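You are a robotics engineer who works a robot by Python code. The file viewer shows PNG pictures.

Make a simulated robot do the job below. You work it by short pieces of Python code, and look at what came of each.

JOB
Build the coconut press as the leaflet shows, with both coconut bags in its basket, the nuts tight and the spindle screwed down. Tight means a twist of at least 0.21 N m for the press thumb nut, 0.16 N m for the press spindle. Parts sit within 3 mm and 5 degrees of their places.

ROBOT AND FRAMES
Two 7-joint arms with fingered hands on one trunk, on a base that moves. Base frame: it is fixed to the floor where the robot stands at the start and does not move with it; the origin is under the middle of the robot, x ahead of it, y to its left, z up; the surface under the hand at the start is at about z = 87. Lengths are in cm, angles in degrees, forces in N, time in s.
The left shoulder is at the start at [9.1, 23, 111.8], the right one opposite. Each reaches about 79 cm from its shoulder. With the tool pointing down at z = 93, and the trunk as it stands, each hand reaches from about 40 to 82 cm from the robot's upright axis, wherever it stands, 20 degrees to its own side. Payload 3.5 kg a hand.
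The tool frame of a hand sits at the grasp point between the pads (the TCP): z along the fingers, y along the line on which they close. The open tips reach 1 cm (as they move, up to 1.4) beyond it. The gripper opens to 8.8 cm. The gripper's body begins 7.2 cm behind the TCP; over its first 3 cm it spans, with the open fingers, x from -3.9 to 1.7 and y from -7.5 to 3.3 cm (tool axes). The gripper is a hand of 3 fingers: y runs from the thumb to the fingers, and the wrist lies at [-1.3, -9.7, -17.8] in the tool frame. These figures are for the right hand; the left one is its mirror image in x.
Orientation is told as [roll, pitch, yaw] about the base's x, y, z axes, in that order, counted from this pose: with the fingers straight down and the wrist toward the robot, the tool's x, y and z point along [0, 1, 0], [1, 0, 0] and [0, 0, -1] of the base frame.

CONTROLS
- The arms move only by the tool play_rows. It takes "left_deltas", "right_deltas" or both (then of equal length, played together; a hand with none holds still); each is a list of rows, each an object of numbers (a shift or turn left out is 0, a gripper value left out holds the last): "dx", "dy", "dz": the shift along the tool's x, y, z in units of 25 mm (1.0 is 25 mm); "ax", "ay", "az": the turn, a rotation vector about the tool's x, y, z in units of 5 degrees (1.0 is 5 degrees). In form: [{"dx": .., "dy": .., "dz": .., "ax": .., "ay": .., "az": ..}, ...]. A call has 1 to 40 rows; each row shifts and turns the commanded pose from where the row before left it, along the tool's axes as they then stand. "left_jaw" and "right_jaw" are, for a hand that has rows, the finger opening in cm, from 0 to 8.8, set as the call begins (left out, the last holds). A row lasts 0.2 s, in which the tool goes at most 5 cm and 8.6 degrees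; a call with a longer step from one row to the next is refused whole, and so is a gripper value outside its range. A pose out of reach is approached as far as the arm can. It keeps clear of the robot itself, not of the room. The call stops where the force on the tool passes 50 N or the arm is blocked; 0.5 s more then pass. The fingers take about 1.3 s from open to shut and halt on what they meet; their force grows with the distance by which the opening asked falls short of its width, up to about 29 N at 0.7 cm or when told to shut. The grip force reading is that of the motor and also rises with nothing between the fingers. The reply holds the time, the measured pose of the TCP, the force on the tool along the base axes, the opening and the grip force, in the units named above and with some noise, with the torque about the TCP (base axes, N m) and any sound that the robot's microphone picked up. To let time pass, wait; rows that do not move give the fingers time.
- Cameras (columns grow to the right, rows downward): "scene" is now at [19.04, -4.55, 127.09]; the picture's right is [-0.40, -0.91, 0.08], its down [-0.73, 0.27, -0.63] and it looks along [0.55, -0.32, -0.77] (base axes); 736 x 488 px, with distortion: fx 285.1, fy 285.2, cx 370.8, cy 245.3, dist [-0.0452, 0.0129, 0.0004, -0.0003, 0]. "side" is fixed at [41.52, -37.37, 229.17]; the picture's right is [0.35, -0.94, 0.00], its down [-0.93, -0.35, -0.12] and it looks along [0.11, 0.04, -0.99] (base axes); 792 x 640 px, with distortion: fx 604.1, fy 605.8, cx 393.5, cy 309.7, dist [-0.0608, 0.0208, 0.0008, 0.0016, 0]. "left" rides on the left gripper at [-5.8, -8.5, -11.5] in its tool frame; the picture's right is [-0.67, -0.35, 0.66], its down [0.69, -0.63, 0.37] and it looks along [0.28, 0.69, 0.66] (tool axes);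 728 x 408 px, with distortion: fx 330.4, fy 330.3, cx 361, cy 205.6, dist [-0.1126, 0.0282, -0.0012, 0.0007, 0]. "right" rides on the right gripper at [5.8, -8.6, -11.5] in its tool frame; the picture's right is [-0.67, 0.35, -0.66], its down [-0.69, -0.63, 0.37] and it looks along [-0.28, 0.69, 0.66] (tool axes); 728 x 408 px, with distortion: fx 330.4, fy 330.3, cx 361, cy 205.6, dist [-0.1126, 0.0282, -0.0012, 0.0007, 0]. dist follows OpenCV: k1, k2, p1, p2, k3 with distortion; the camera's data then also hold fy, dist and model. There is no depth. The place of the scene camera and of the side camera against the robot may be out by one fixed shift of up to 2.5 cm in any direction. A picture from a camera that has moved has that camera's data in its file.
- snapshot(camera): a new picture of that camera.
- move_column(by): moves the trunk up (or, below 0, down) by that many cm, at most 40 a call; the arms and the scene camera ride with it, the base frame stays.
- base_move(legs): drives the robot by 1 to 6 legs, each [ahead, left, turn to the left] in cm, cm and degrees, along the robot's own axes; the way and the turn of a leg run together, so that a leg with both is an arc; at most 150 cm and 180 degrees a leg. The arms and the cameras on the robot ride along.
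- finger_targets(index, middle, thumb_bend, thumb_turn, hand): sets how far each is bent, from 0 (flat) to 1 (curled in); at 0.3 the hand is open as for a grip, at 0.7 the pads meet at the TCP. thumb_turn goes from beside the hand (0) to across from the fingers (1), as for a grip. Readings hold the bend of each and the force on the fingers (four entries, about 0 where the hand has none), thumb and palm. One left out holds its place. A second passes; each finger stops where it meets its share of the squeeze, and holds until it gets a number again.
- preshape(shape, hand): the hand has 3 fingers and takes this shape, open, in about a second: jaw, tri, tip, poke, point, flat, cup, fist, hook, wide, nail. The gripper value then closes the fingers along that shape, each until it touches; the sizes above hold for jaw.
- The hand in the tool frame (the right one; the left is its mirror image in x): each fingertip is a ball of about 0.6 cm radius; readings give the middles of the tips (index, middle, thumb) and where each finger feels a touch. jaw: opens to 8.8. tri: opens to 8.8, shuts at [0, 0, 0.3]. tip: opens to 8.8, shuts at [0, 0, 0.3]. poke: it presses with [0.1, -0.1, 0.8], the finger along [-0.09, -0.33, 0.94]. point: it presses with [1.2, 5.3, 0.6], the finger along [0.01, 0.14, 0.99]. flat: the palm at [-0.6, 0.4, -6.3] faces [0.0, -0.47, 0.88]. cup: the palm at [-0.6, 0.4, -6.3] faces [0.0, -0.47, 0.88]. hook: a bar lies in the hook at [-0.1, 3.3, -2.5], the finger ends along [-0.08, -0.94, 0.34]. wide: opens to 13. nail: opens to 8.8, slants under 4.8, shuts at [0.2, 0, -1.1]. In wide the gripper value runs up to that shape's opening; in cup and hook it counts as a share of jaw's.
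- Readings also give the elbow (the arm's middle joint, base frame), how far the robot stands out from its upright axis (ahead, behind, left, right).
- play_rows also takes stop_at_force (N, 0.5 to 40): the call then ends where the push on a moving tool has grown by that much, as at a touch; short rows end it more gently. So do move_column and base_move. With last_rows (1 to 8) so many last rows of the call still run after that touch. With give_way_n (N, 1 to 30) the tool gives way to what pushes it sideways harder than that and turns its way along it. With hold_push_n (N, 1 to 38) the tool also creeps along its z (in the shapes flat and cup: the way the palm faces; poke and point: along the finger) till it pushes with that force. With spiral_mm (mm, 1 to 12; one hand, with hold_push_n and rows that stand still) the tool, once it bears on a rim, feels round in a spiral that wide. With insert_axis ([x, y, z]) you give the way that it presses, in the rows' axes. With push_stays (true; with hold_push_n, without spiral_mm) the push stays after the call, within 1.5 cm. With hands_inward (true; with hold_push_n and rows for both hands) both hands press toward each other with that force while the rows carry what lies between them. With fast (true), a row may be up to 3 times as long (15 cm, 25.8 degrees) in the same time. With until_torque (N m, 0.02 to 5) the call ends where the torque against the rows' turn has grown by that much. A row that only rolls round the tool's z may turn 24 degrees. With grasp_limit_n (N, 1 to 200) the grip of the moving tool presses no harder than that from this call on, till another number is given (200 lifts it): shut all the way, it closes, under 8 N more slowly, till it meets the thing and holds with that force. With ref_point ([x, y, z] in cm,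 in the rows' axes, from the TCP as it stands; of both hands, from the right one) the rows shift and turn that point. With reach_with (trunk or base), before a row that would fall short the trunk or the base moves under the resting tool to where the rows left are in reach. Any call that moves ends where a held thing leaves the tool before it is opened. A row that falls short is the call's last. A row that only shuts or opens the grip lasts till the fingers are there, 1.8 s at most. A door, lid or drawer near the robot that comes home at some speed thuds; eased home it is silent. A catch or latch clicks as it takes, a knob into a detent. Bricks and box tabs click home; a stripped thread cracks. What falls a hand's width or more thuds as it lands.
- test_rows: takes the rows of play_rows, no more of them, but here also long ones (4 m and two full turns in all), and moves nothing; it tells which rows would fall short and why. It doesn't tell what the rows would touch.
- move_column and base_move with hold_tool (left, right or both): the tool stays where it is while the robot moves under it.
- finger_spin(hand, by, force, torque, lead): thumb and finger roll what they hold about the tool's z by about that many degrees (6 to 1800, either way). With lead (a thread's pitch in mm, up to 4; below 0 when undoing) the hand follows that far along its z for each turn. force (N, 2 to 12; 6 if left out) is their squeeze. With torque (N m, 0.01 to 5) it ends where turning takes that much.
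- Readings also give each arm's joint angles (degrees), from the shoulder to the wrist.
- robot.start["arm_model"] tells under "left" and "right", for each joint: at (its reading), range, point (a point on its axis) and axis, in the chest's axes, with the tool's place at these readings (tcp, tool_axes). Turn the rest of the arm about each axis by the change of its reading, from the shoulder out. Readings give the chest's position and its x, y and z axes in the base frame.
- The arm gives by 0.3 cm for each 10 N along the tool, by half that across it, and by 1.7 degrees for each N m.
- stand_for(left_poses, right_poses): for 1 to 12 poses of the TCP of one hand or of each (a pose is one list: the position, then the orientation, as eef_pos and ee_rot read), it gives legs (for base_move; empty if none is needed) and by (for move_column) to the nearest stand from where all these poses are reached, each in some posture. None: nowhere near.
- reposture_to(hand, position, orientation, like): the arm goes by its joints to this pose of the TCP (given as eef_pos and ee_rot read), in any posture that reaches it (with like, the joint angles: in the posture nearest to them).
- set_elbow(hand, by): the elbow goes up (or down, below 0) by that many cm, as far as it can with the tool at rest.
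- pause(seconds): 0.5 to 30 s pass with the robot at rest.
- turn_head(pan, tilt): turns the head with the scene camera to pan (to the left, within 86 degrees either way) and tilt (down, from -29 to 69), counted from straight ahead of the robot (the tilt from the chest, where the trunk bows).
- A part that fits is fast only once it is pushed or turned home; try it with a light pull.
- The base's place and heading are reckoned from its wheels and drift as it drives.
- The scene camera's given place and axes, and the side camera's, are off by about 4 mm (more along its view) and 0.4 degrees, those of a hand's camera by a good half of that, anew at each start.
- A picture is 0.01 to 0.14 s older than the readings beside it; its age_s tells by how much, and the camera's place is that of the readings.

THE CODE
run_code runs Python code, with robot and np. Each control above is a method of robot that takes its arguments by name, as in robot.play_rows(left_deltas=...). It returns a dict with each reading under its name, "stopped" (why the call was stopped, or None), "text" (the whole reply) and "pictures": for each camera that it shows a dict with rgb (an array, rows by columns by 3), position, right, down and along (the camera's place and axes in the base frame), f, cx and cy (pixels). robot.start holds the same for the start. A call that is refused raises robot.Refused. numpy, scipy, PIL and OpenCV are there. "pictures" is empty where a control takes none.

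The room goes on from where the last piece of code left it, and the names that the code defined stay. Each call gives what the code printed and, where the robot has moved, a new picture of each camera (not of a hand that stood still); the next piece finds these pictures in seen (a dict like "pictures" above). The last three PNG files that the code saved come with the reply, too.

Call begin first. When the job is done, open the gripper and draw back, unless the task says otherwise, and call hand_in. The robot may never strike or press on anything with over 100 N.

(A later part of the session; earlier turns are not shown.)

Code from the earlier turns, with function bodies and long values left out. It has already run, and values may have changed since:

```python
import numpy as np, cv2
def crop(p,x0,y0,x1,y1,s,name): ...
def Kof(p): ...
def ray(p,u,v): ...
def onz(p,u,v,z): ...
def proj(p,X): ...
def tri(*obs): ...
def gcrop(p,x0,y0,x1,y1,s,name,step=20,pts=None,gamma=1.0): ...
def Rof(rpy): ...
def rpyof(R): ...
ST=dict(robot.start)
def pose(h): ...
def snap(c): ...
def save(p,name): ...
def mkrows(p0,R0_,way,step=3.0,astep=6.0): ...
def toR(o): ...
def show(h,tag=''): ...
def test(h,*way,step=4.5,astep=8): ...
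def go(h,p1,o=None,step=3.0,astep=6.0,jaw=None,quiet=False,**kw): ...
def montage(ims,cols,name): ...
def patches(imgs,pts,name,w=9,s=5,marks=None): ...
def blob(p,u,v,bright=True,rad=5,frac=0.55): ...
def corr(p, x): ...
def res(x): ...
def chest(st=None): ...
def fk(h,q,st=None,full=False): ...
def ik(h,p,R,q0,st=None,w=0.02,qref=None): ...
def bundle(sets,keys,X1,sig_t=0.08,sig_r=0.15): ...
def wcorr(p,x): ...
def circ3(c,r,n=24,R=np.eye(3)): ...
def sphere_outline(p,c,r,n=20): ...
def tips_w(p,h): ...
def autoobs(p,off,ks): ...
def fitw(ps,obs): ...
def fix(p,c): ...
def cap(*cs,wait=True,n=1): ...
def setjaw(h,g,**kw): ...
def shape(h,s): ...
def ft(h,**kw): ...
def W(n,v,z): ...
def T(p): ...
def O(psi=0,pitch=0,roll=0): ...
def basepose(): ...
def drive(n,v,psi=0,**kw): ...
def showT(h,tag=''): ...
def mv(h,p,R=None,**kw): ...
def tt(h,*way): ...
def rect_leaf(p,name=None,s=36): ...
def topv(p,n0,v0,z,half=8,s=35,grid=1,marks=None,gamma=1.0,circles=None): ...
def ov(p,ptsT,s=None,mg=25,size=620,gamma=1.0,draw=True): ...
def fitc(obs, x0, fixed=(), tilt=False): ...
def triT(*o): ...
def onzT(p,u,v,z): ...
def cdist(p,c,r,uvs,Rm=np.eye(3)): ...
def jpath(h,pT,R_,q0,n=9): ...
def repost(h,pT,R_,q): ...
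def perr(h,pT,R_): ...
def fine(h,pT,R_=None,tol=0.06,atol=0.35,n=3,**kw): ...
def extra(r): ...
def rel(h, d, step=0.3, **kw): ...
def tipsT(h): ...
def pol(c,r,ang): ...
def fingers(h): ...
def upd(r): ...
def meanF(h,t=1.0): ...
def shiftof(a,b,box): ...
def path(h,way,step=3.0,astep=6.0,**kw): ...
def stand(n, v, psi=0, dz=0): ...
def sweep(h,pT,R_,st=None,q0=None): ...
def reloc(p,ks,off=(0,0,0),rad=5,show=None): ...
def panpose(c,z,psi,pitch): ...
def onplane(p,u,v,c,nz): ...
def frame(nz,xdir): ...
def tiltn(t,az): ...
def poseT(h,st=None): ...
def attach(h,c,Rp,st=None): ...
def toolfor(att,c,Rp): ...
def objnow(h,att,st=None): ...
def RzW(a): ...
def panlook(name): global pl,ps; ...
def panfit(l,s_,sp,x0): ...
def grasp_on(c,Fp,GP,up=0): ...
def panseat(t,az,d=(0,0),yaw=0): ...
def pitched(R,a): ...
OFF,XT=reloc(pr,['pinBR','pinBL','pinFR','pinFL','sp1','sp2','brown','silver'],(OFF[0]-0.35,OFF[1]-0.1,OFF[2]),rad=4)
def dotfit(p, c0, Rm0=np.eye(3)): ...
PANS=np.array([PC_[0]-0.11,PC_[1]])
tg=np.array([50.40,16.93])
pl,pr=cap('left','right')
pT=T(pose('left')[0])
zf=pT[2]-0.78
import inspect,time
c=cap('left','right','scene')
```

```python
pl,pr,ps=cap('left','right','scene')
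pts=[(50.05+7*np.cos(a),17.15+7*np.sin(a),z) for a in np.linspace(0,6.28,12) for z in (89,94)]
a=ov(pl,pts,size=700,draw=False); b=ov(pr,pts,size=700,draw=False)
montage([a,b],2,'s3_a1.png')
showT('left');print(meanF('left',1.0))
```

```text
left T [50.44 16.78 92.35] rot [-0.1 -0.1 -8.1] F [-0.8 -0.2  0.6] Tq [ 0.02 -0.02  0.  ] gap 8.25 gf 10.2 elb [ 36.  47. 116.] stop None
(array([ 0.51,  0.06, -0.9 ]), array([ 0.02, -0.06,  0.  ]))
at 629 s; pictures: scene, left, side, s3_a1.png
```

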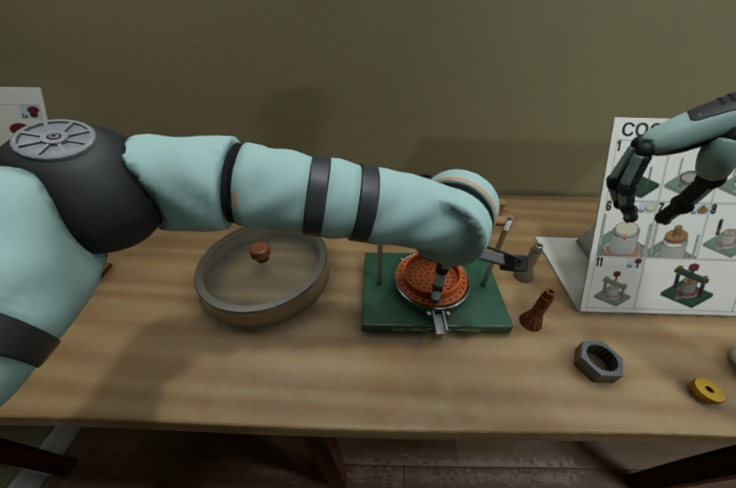

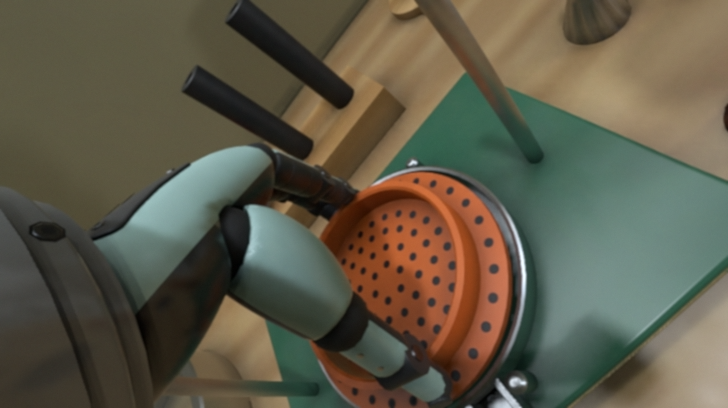

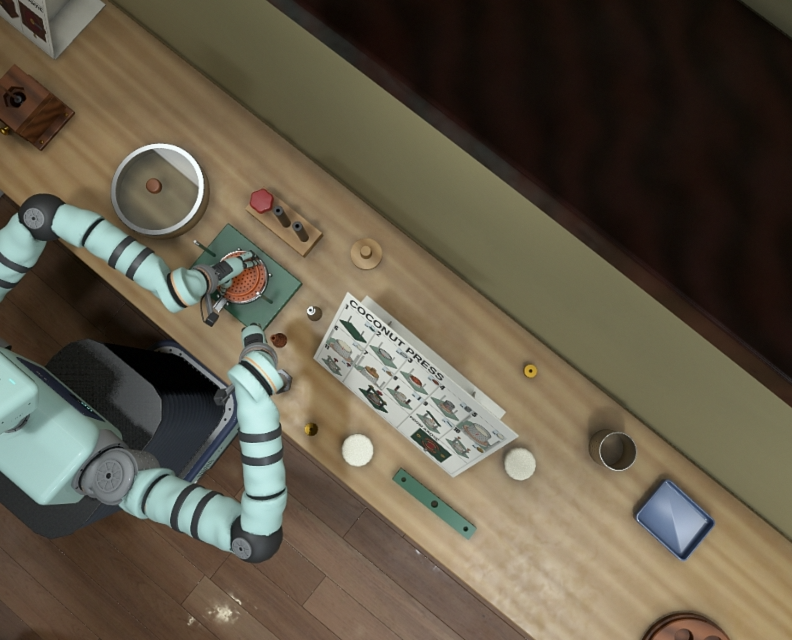

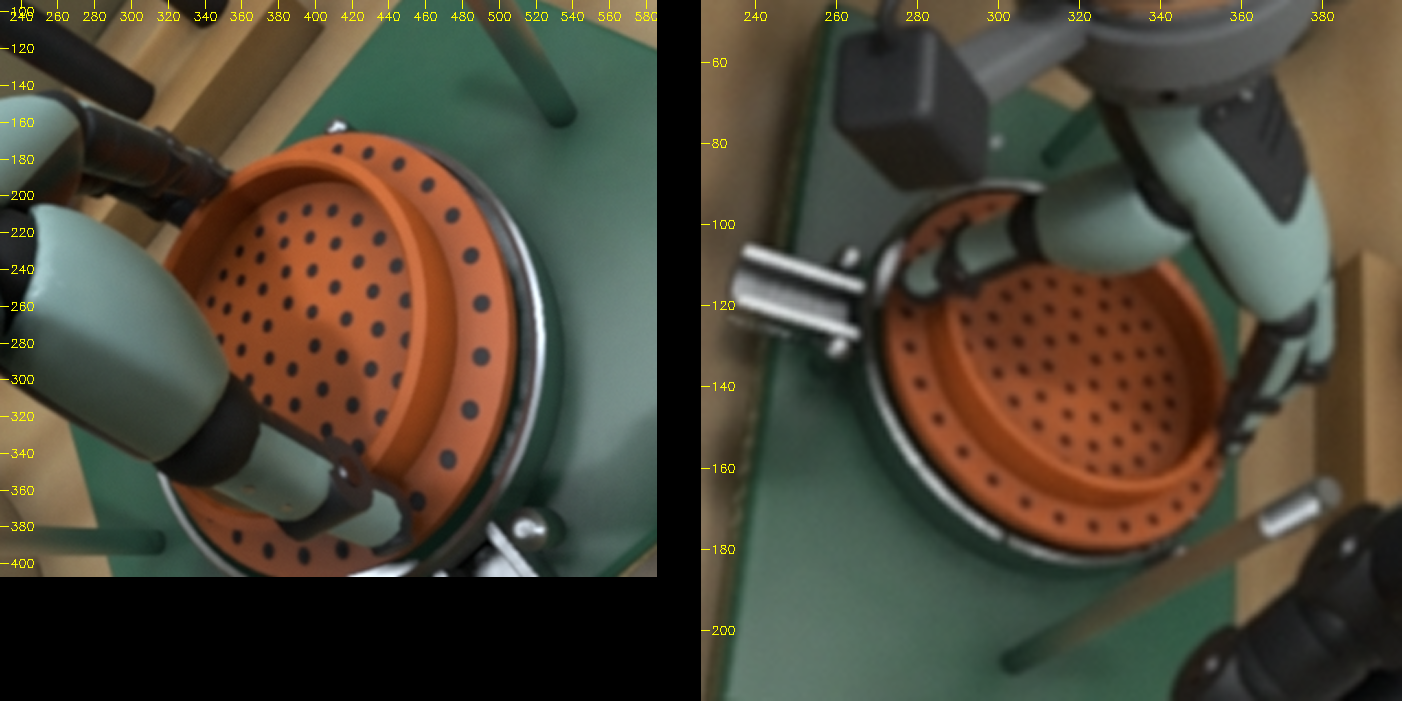

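```python
fine('left',(50.35,16.92,92.2),O(-8))
showT('left')
p,R=poseT('left')
r=path('left',[((50.35,16.92,91.1),O(-8))],step=0.08,stop_at_force=4)
showT('left'); print(tipsT('left')); fingers('left');print(meanF('left',1.0))
pl,pr,ps=cap('left','right','scene')
a=ov(pl,pts,size=700,draw=False); b=ov(pr,pts,size=700,draw=False)
montage([a,b],2,'s3_a2.png')
```

```text
left T [50.31 16.9  92.21] rot [-0.1  0.  -8. ] F [-0.3 -0.1 -1. ] Tq [0. 0. 0.] gap 8.91 gf 9.4 elb [ 36.  47. 116.] stop None
 left T [50.31 16.9  92.21] rot [-0.1  0.  -8. ] F [-0.3 -0.1 -1. ] Tq [0. 0. 0.] gap 8.91 gf 9.4 elb [ 36.  47. 116.] stop None
  >> stopped in row 14 (left hand): the force on the tool changed by as much as was asked; the commanded pose now lies on the row's line, as far along as the tool got
 left T [50.32 17.01 91.37] rot [ 0.3  0.1 -8. ] F [0.7 0.  0.1] Tq [0.   0.06 0.03] gap 8.78 gf 10.1 elb [ 36.  47. 116.] stop stopped in row 14 (left hand): the force on the tool changed by as much as was asked; the commanded pose now lies on the row's line, as far along as the tool got
 left T [50.32 17.01 91.37] rot [ 0.3  0.1 -8. ] F [0.7 0.  0.1] Tq [0.   0.06 0.03] gap 8.78 gf 10.1 elb [ 36.  47. 116.] stop stopped in row 14 (left hand): the force on the tool changed by as much as was asked; the commanded pose now lies on the row's line, as far along as the tool got
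[[55.09 15.83 91.15]
 [55.27 17.28 91.12]
 [44.9  17.7  91.37]]
   gap 8.78 gf 10.1 ff [7.8, 1.6, 0.0, 0.0, 10.5, 0.0] tips [[-0.5, 4.89, 0.21], [0.96, 4.87, 0.25], [-0.07, -5.46, 0.01]] touch [[-0.46, 4.34, -0.18], [0.71, 4.39, 0.28], [0.01, -5.08, -0.34]]
(array([ 0.18, -1.2 ,  1.1 ]), array([-0.02, -0.08,  0.01]))
at 634 s; pictures: scene, left, side, s3_a2.png
```

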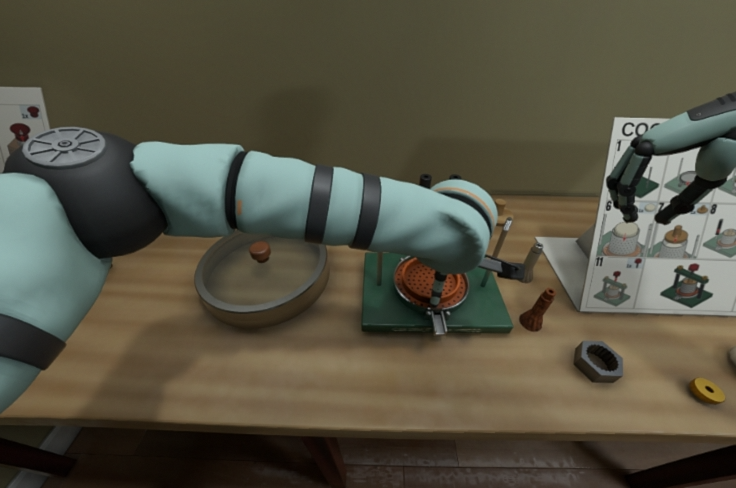

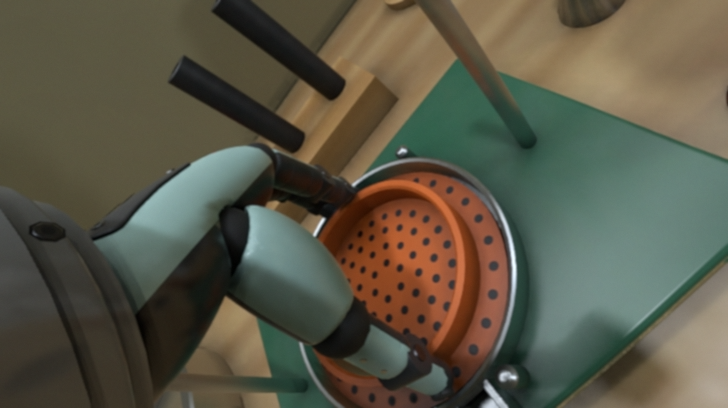

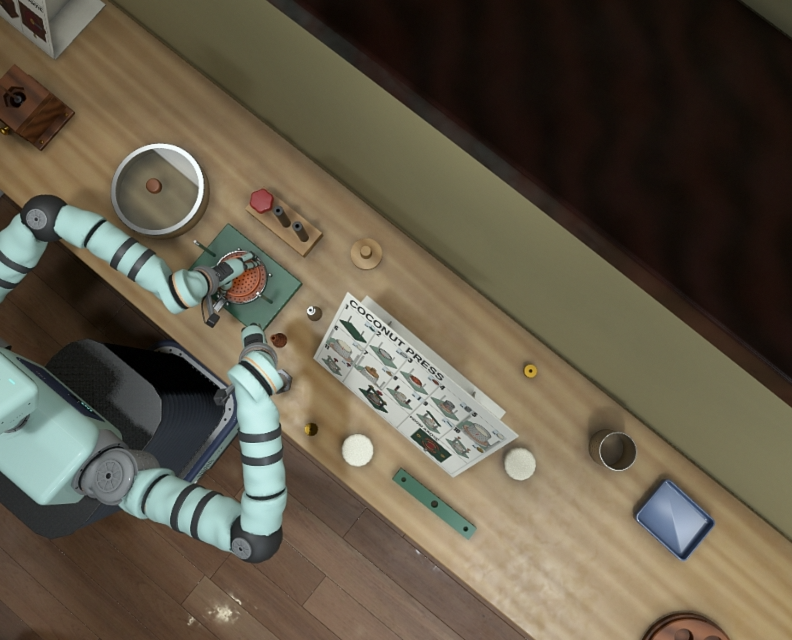

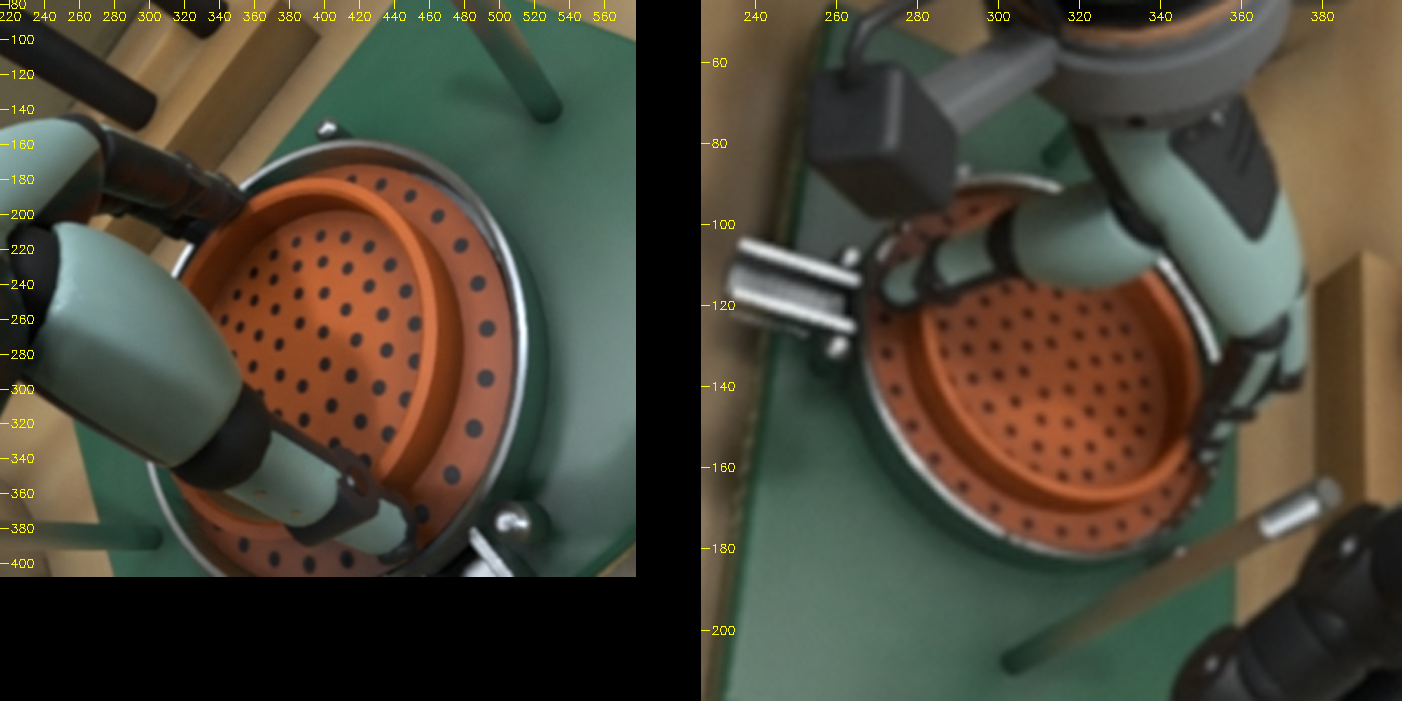

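```python
r=setjaw('left',9.6)
showT('left'); print(tipsT('left')); fingers('left'); print(r['text'][-300:])
print(meanF('left',1.0))
pl,pr,ps=cap('left','right','scene')
a=ov(pl,pts,size=700,draw=False); b=ov(pr,pts,size=700,draw=False)
montage([a,b],2,'s3_a3.png')
```

```text
left T [50.27 16.97 91.37] rot [ 0.4 -0.1 -7.9] F [-2.2  0.1  2.2] Tq [ 0.01 -0.07 -0.01] gap 10.52 gf 0.1 elb [ 36.  47. 116.] stop None
[[55.95 15.66 91.74]
 [55.94 17.06 91.48]
 [44.68 17.81 91.51]]
   gap 10.52 gf 0.1 ff [0.0, 3.3, 0.1, 0.2, 0.5, 0.0] tips [[-0.52, 5.8, -0.36], [0.87, 5.6, -0.09], [0.06, -5.66, -0.15]] touch [None, [1.27, 5.82, 0.37], [-0.14, -5.99, 0.33]]
f: [120.0, -50.0]
trunk travel left (down, up): [-17.2, 28.3]
robot x, y, heading: [5.67, 27.88, -18.9]
stands out: [60.3, 25.0, 29.8, 57.3]
chest position: [9.35, 26.37, 109.15]
chest axes: [[0.9256, -0.3132, -0.2127], [0.3208, 0.9471, 0.0016], [0.201, -0.0697, 0.9771]]
head pan, tilt: [-0.1, 30.0]
(array([-1.07,  0.7 ,  3.3 ]), array([-0.04,  0.11,  0.02]))
at 637 s; pictures: scene, left, side, s3_a3.png
```

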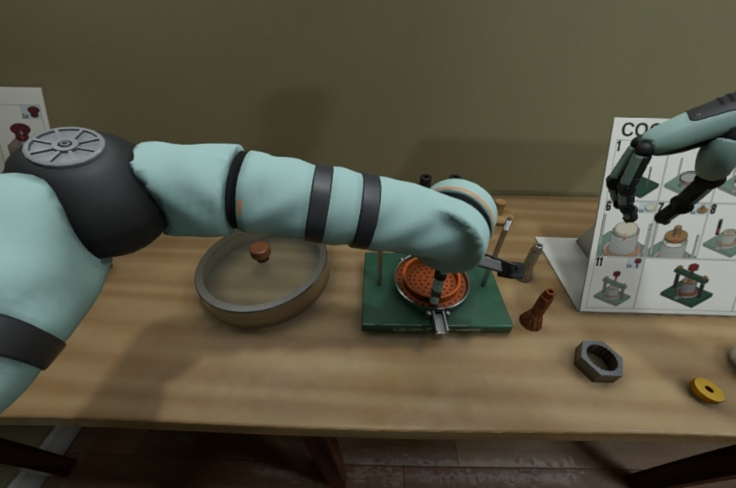

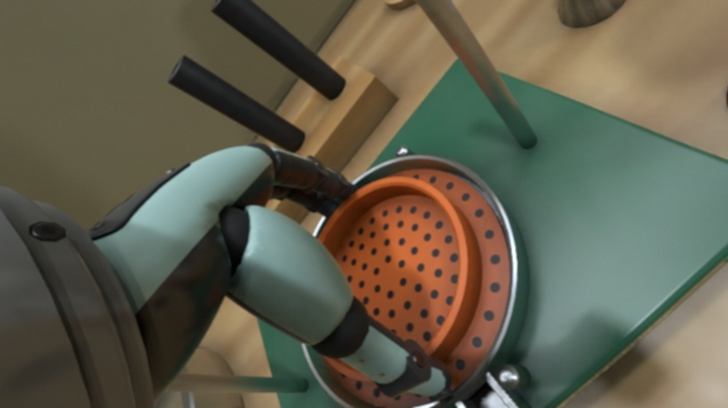

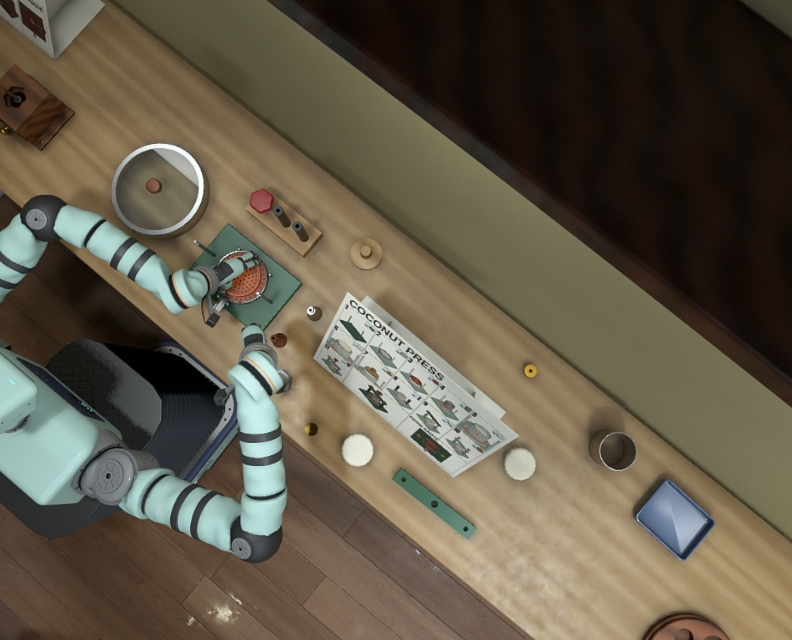

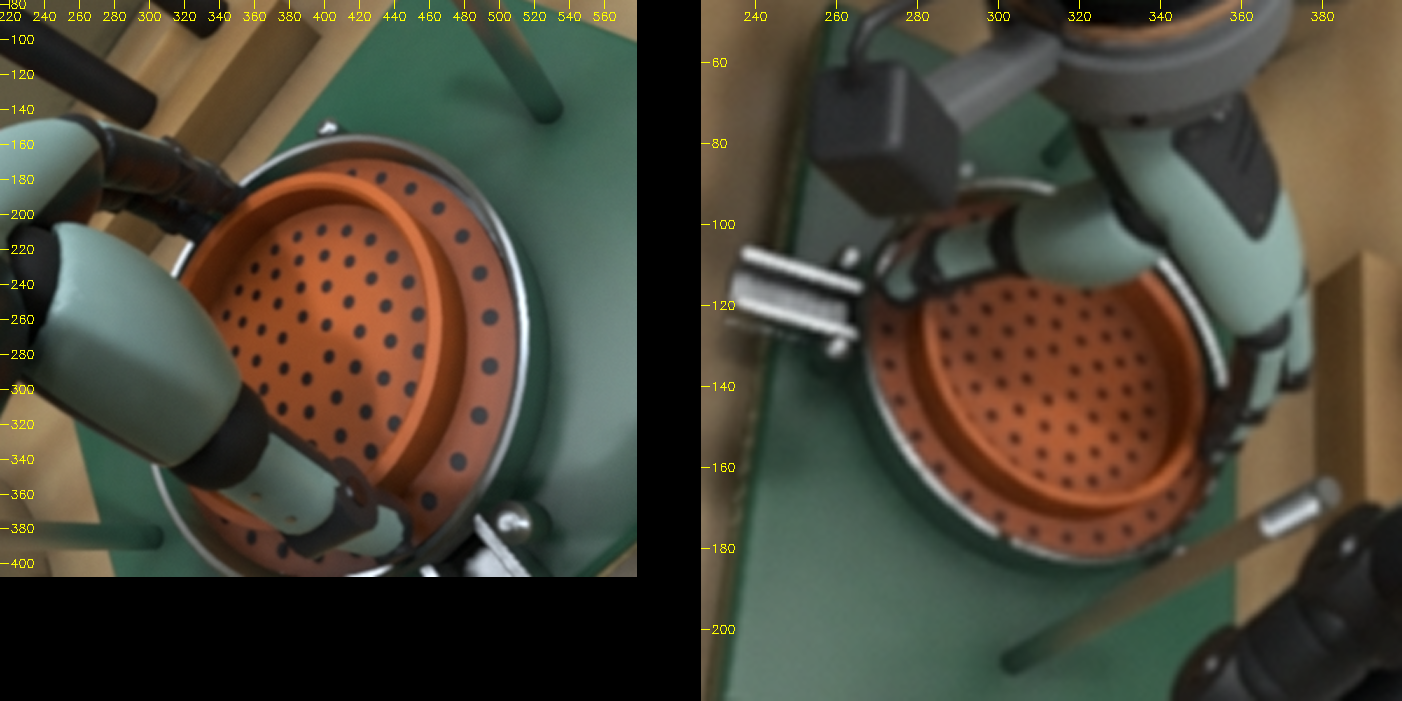

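```python
r=rel('left',(0,0,1.5),step=0.15)
showT('left'); fingers('left')
r=rel('left',(0,0,4),step=0.6)
showT('left')
pl,pr,ps=cap('left','right','scene',n=3)
a=ov(pl,pts,size=700,draw=False); b=ov(pr,pts,size=700,draw=False)
montage([a,b],2,'s3_a4.png')
```

```text
left T [50.28 16.96 92.79] rot [ 0.3  0.  -8. ] F [0.1 0.3 0.3] Tq [ 0.03  0.01 -0.04] gap 9.46 gf 0.2 elb [ 36.  47. 117.] stop None
 left T [50.28 16.96 92.79] rot [ 0.3  0.  -8. ] F [0.1 0.3 0.3] Tq [ 0.03  0.01 -0.04] gap 9.46 gf 0.2 elb [ 36.  47. 117.] stop None
   gap 9.46 gf 0.2 ff [0.0, 0.9, 0.0, 0.0, 0.8, 0.1] tips [[-0.5, 5.25, 0.0], [0.86, 5.12, 0.34], [-0.03, -5.28, 0.04]] touch [None, [0.88, 4.77, 0.31], [-0.13, -4.68, -0.27]]
 left T [50.36 16.9  96.72] rot [ 0.3  0.  -8. ] F [ 0.7  0.  -0.7] Tq [0.03 0.01 0.03] gap 9.46 gf 0.6 elb [ 36.  47. 119.] stop None
 left T [50.36 16.9  96.72] rot [ 0.3  0.  -8. ] F [ 0.7  0.  -0.7] Tq [0.03 0.01 0.03] gap 9.46 gf 0.6 elb [ 36.  47. 119.] stop None
at 642 s; pictures: scene, left, side, s3_a4.png
```

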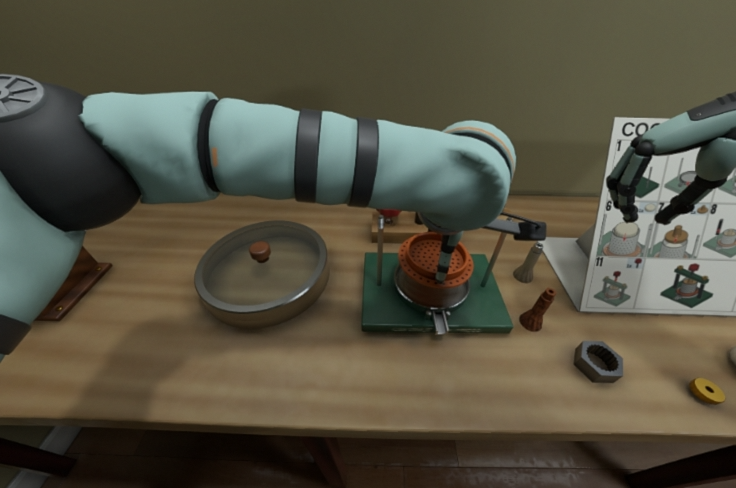

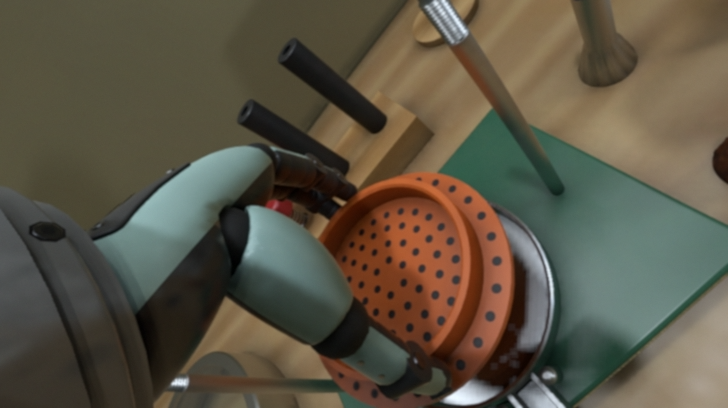

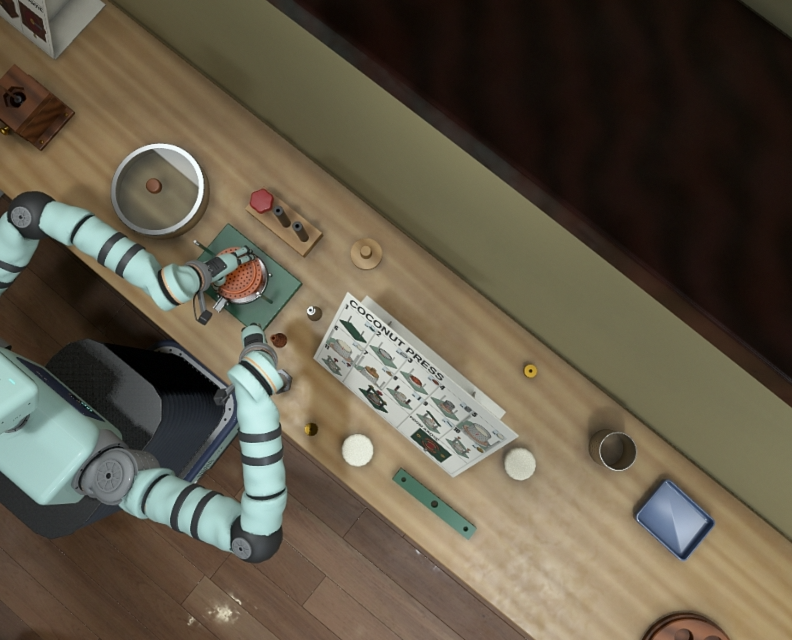

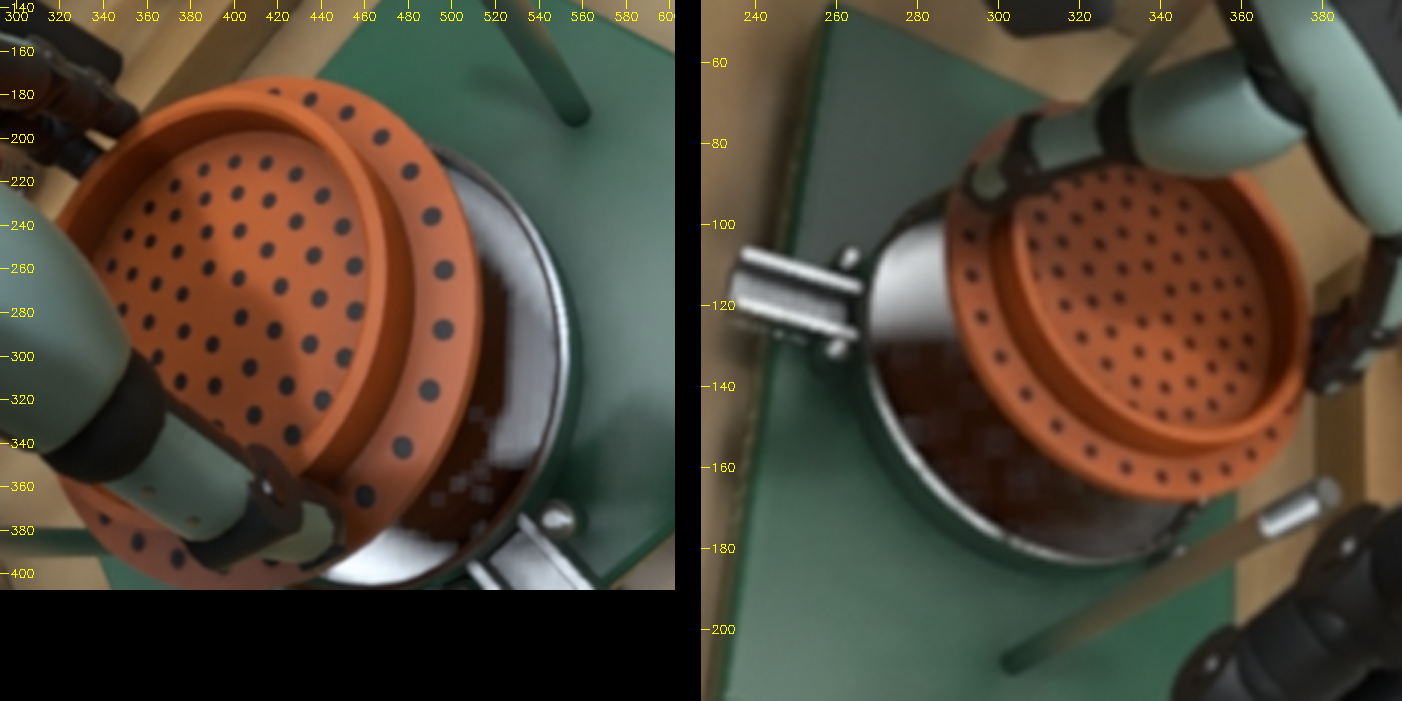

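```python
r=path('left',[((50.33,16.92,92.6),O(-8))],step=0.3)
showT('left'); fingers('left')
pl,pr=cap('left','right',n=2)
a=ov(pl,pts,size=700,draw=False); b=ov(pr,pts,size=700,draw=False)
r=path('left',[((50.30,16.92,91.55),O(-8))],step=0.08,stop_at_force=4)
showT('left'); fingers('left')
pl,pr=cap('left','right',n=2)
c=ov(pl,pts,size=700,draw=False); d=ov(pr,pts,size=700,draw=False)
montage([a,b,c,d],2,'s3_a5.png')
```

```text
left T [50.42 16.85 92.79] rot [ 0.   0.  -7.9] F [-0.  -0.9 -0.5] Tq [ 0.01 -0.02  0.03] gap 9.46 gf 0.2 elb [ 36.  48. 117.] stop None
 left T [50.42 16.85 92.79] rot [ 0.   0.  -7.9] F [-0.  -0.9 -0.5] Tq [ 0.01 -0.02  0.03] gap 9.46 gf 0.2 elb [ 36.  48. 117.] stop None
   gap 9.46 gf 0.2 ff [0.1, 1.1, 0.0, 0.1, 0.7, 0.0] tips [[-0.5, 5.25, 0.0], [0.86, 5.12, 0.34], [-0.03, -5.28, 0.04]] touch [None, [0.9, 4.71, 0.27], [-0.06, -4.78, -0.18]]
 left T [50.02 17.15 91.35] rot [-0.   0.1 -7.9] F [1.5 0.1 1.7] Tq [ 0.01  0.08 -0.01] gap 9.48 gf 0.4 elb [ 36.  47. 116.] stop None
 left T [50.02 17.15 91.35] rot [-0.   0.1 -7.9] F [1.5 0.1 1.7] Tq [ 0.01  0.08 -0.01] gap 9.48 gf 0.4 elb [ 36.  47. 116.] stop None
   gap 9.48 gf 0.4 ff [0.0, 0.6, 0.0, 0.1, 2.8, 0.1] tips [[-0.5, 5.25, 0.0], [0.86, 5.12, 0.34], [-0.03, -5.28, 0.04]] touch [None, [0.84, 4.62, 0.3], [-0.22, -5.58, 0.28]]
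at 650 s; pictures: scene, left, side, s3_a5.png
```

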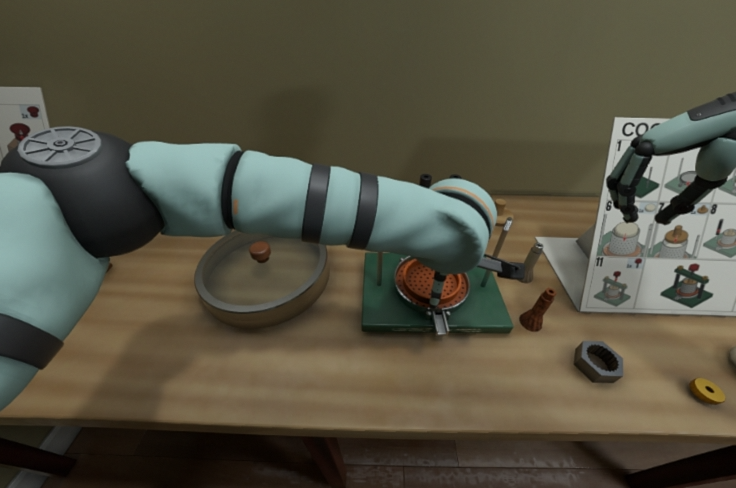

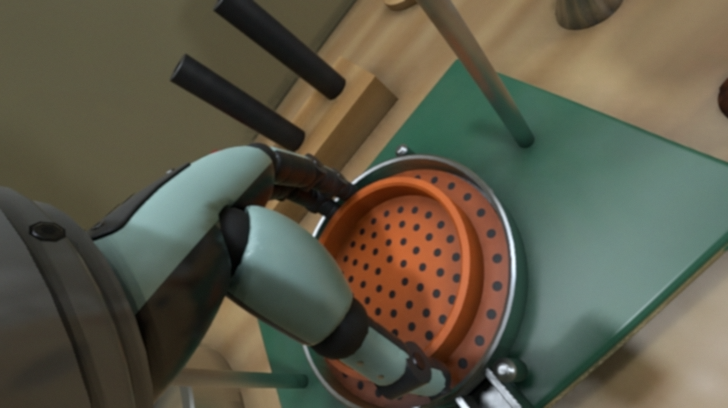

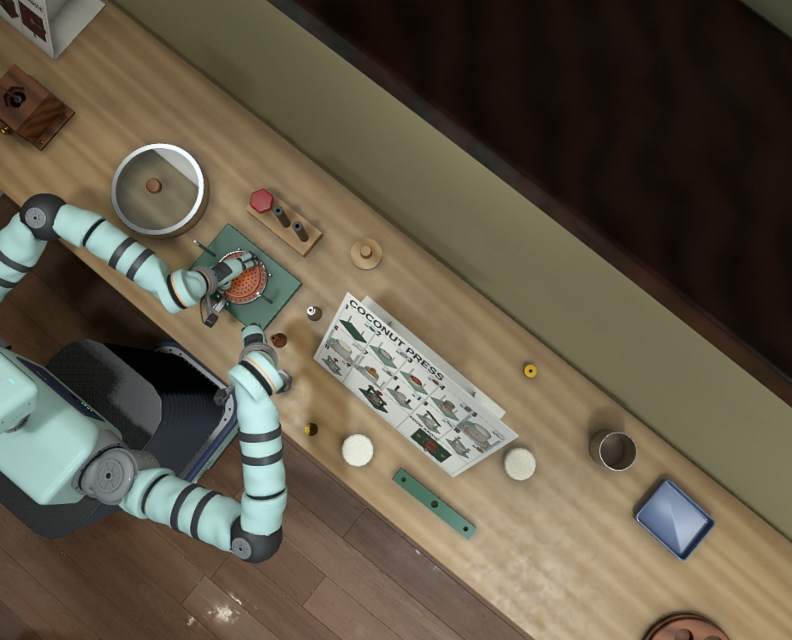

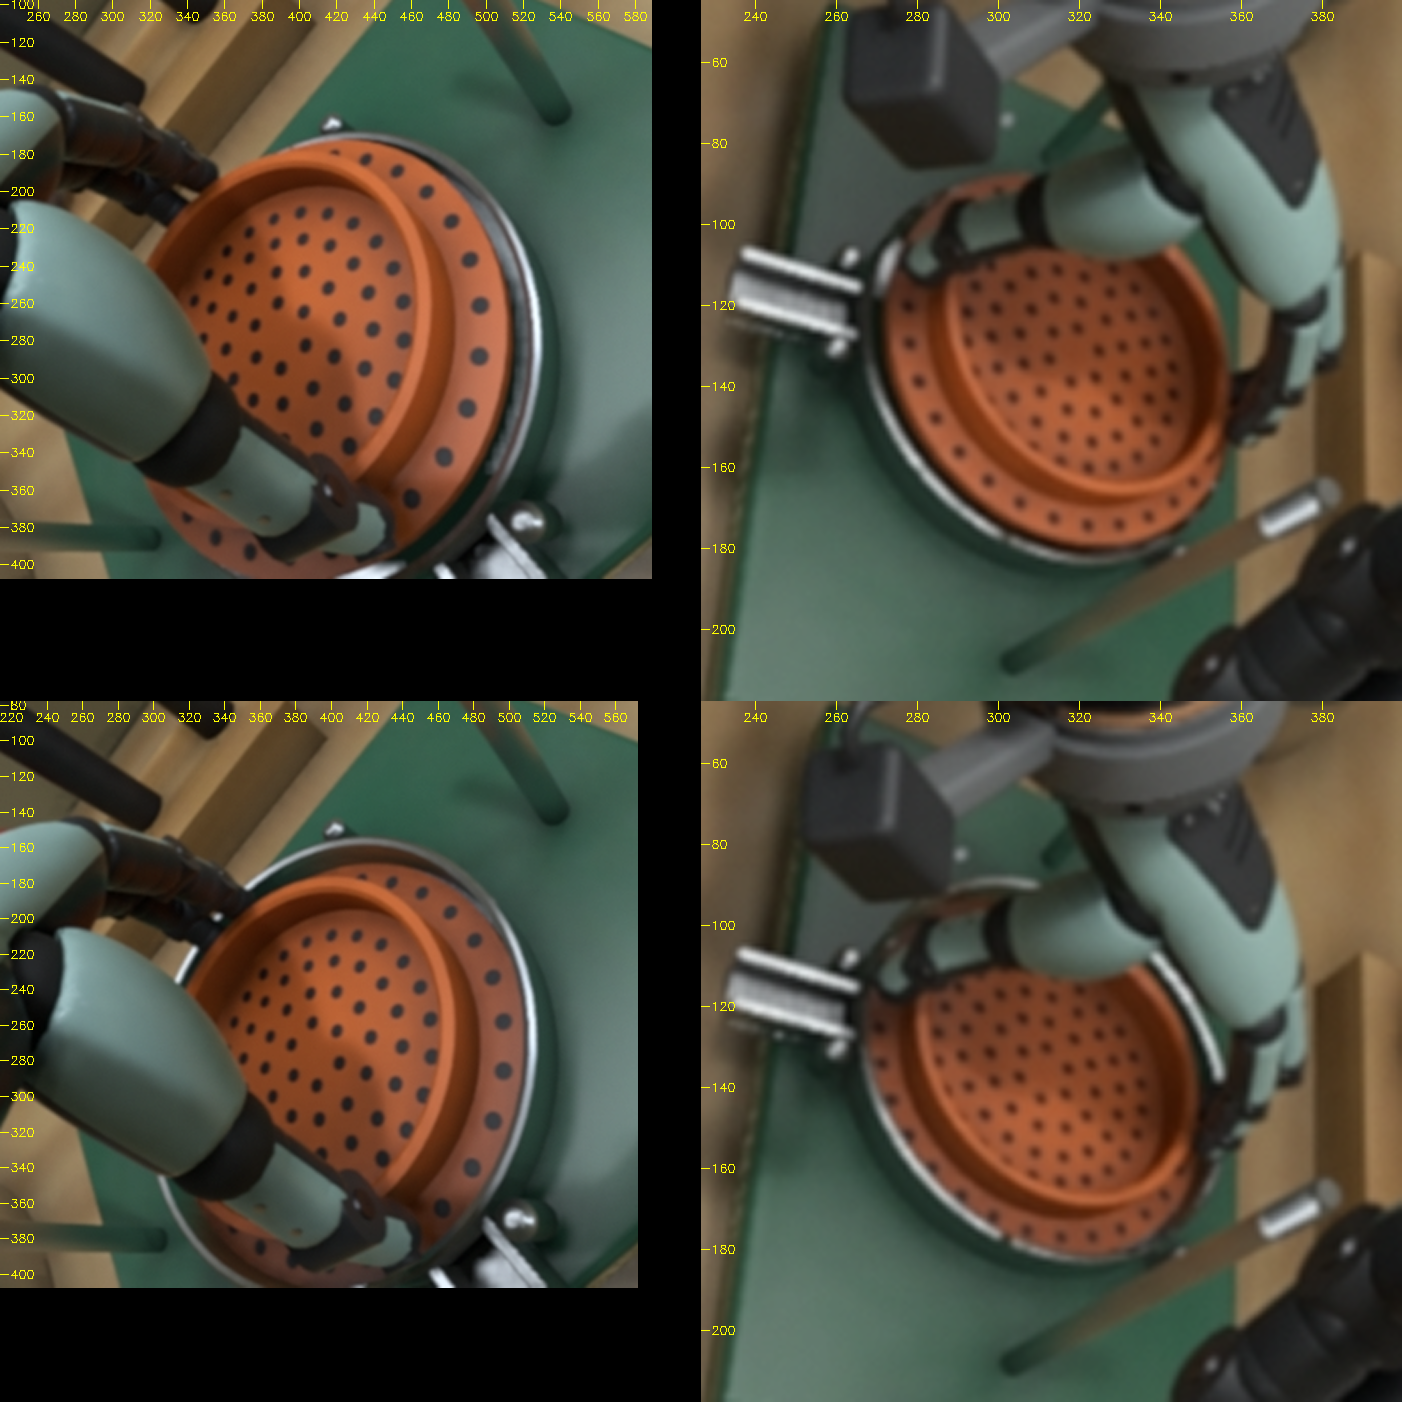

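```python
r=rel('left',(0.2,-0.1,0.35),step=0.1)
showT('left'); fingers('left')
r=setjaw('left',11.2)
showT('left'); fingers('left'); print([l for l in r['text'].split('\n') if 'sound' in l or 'heard' in l])
pl,pr=cap('left','right',n=2)
c=ov(pl,pts,size=700,draw=False); d=ov(pr,pts,size=700,draw=False)
montage([c,d],2,'s3_a6.png')
```

```text
left T [50.41 16.94 91.7 ] rot [-0.1  0.  -8. ] F [-0.2  0.3 -1.3] Tq [0.02 0.01 0.02] gap 9.46 gf 0.2 elb [ 36.  48. 116.] stop None
 left T [50.41 16.94 91.7 ] rot [-0.1  0.  -8. ] F [-0.2  0.3 -1.3] Tq [0.02 0.01 0.02] gap 9.46 gf 0.2 elb [ 36.  48. 116.] stop None
   gap 9.46 gf 0.2 ff [0.0, 0.5, 0.1, 0.1, 0.5, 0.1] tips [[-0.5, 5.25, 0.0], [0.86, 5.12, 0.34], [-0.03, -5.28, 0.04]] touch [None, [0.89, 4.67, 0.39], [0.01, -4.7, -0.07]]
 left T [50.42 16.95 91.71] rot [-0.1  0.  -8. ] F [ 0.2 -0.2 -0.5] Tq [ 0.04 -0.02  0.01] gap 11.15 gf 0.1 elb [ 36.  48. 116.] stop None
   gap 11.15 gf 0.1 ff [0.0, 0.1, 0.0, 0.0, 0.0, 0.0] tips [[-0.57, 6.11, -0.49], [0.89, 6.2, -0.34], [-0.02, -6.18, -0.62]] touch None
[]
at 652 s; pictures: scene, left, side, s3_a6.png
```

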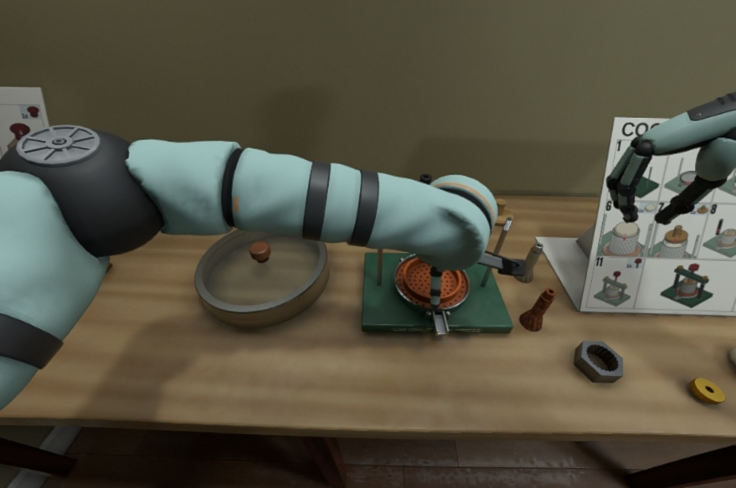

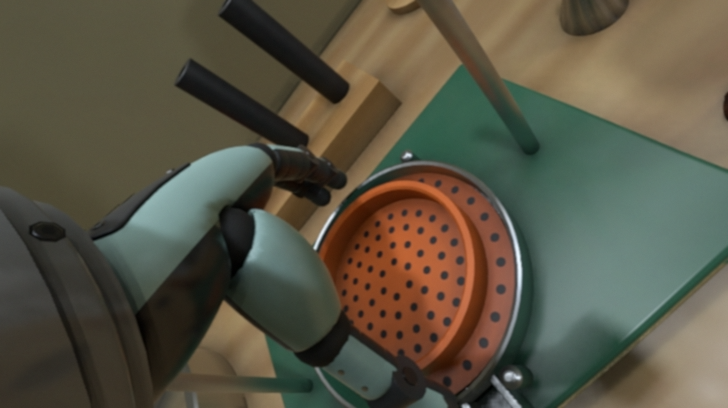

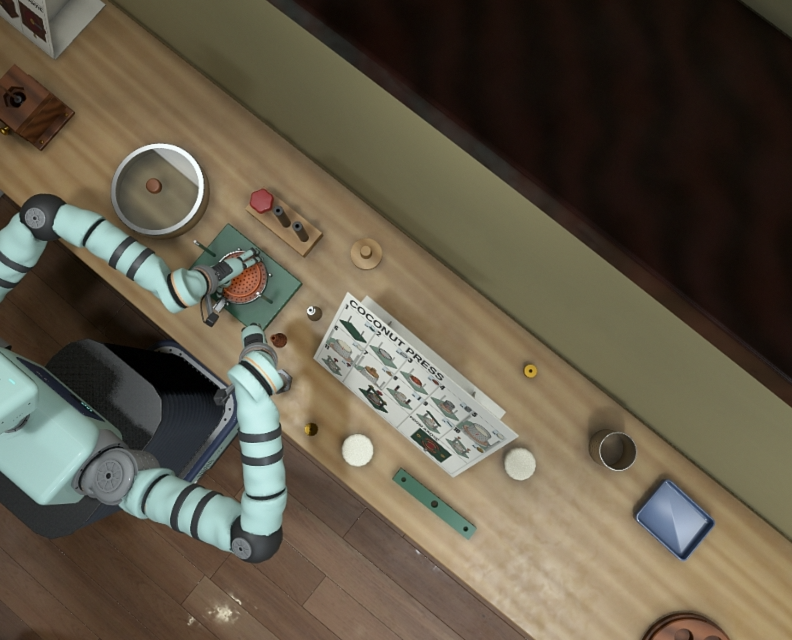

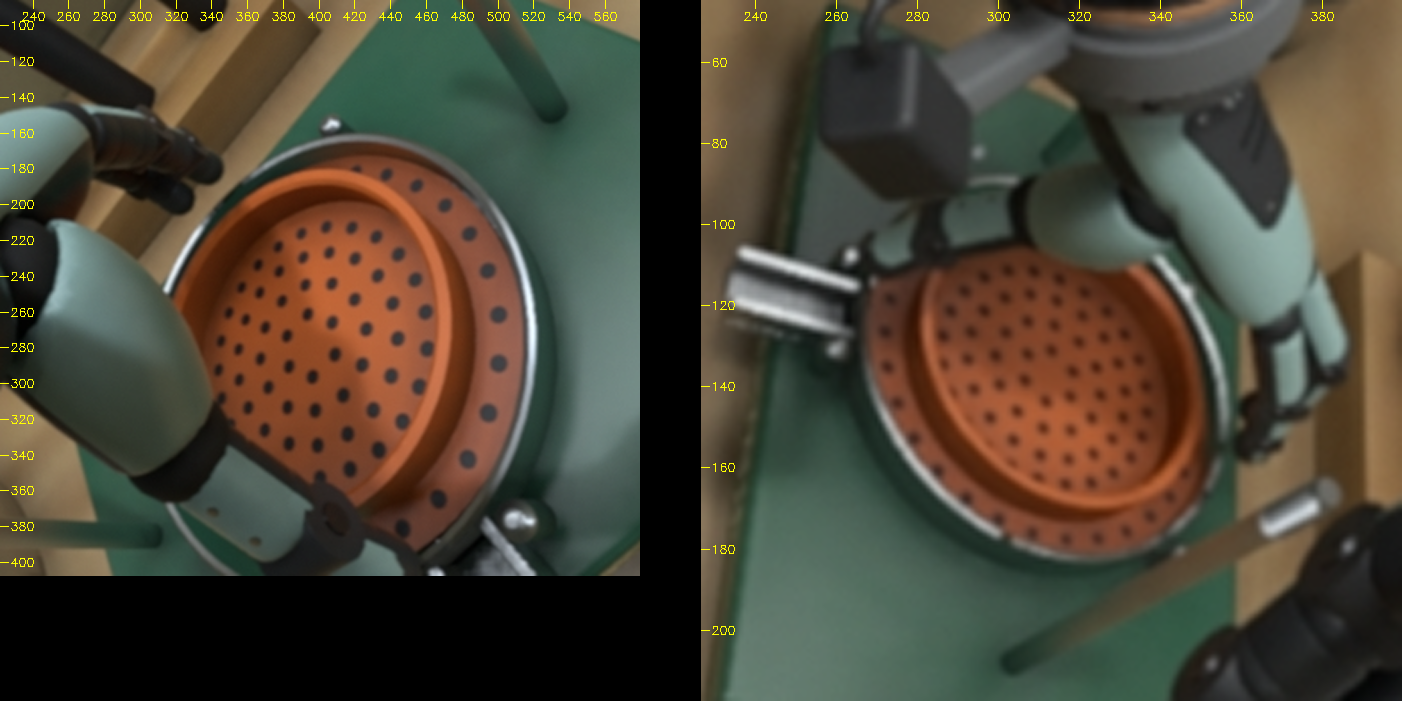

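```python
rel('left',(0,0,3),step=0.6)
path('left',[((49,18,107),O(-8))],step=2)
setjaw('left',3)
print(tt('left',((44,27,110),O(-20,15))))
path('left',[((44,27,110),O(-20,15))],step=2.5)
pl,pr,ps=cap('left','right','scene',n=3)
a=ov(pl,pts,size=700,draw=False); b=ov(pr,pts,size=700,draw=False)
montage([a,b],2,'s3_a7.png')
```

```text
left T [50.28 16.91 94.7 ] rot [-0.1  0.  -8. ] F [-0.7  0.4  0.1] Tq [-0.03  0.    0.01] gap 11.13 gf 0.1 elb [ 36.  48. 118.] stop None
 left T [ 49.13  18.08 107.03] rot [-0.1  0.  -8. ] F [-0.3 -0.5 -0.2] Tq [-0.03  0.02 -0.03] gap 11.13 gf 0.0 elb [ 34.  49. 124.] stop None
every row is in reach
 left T [ 43.97  26.88 110.18] rot [ -0.1  14.8 -20. ] F [ 0.1  0.6 -1.4] Tq [-0.01 -0.    0.  ] gap 3.09 gf 0.0 elb [ 33.  57. 126.] stop None
at 659 s; pictures: scene, left, side, s3_a7.png
```

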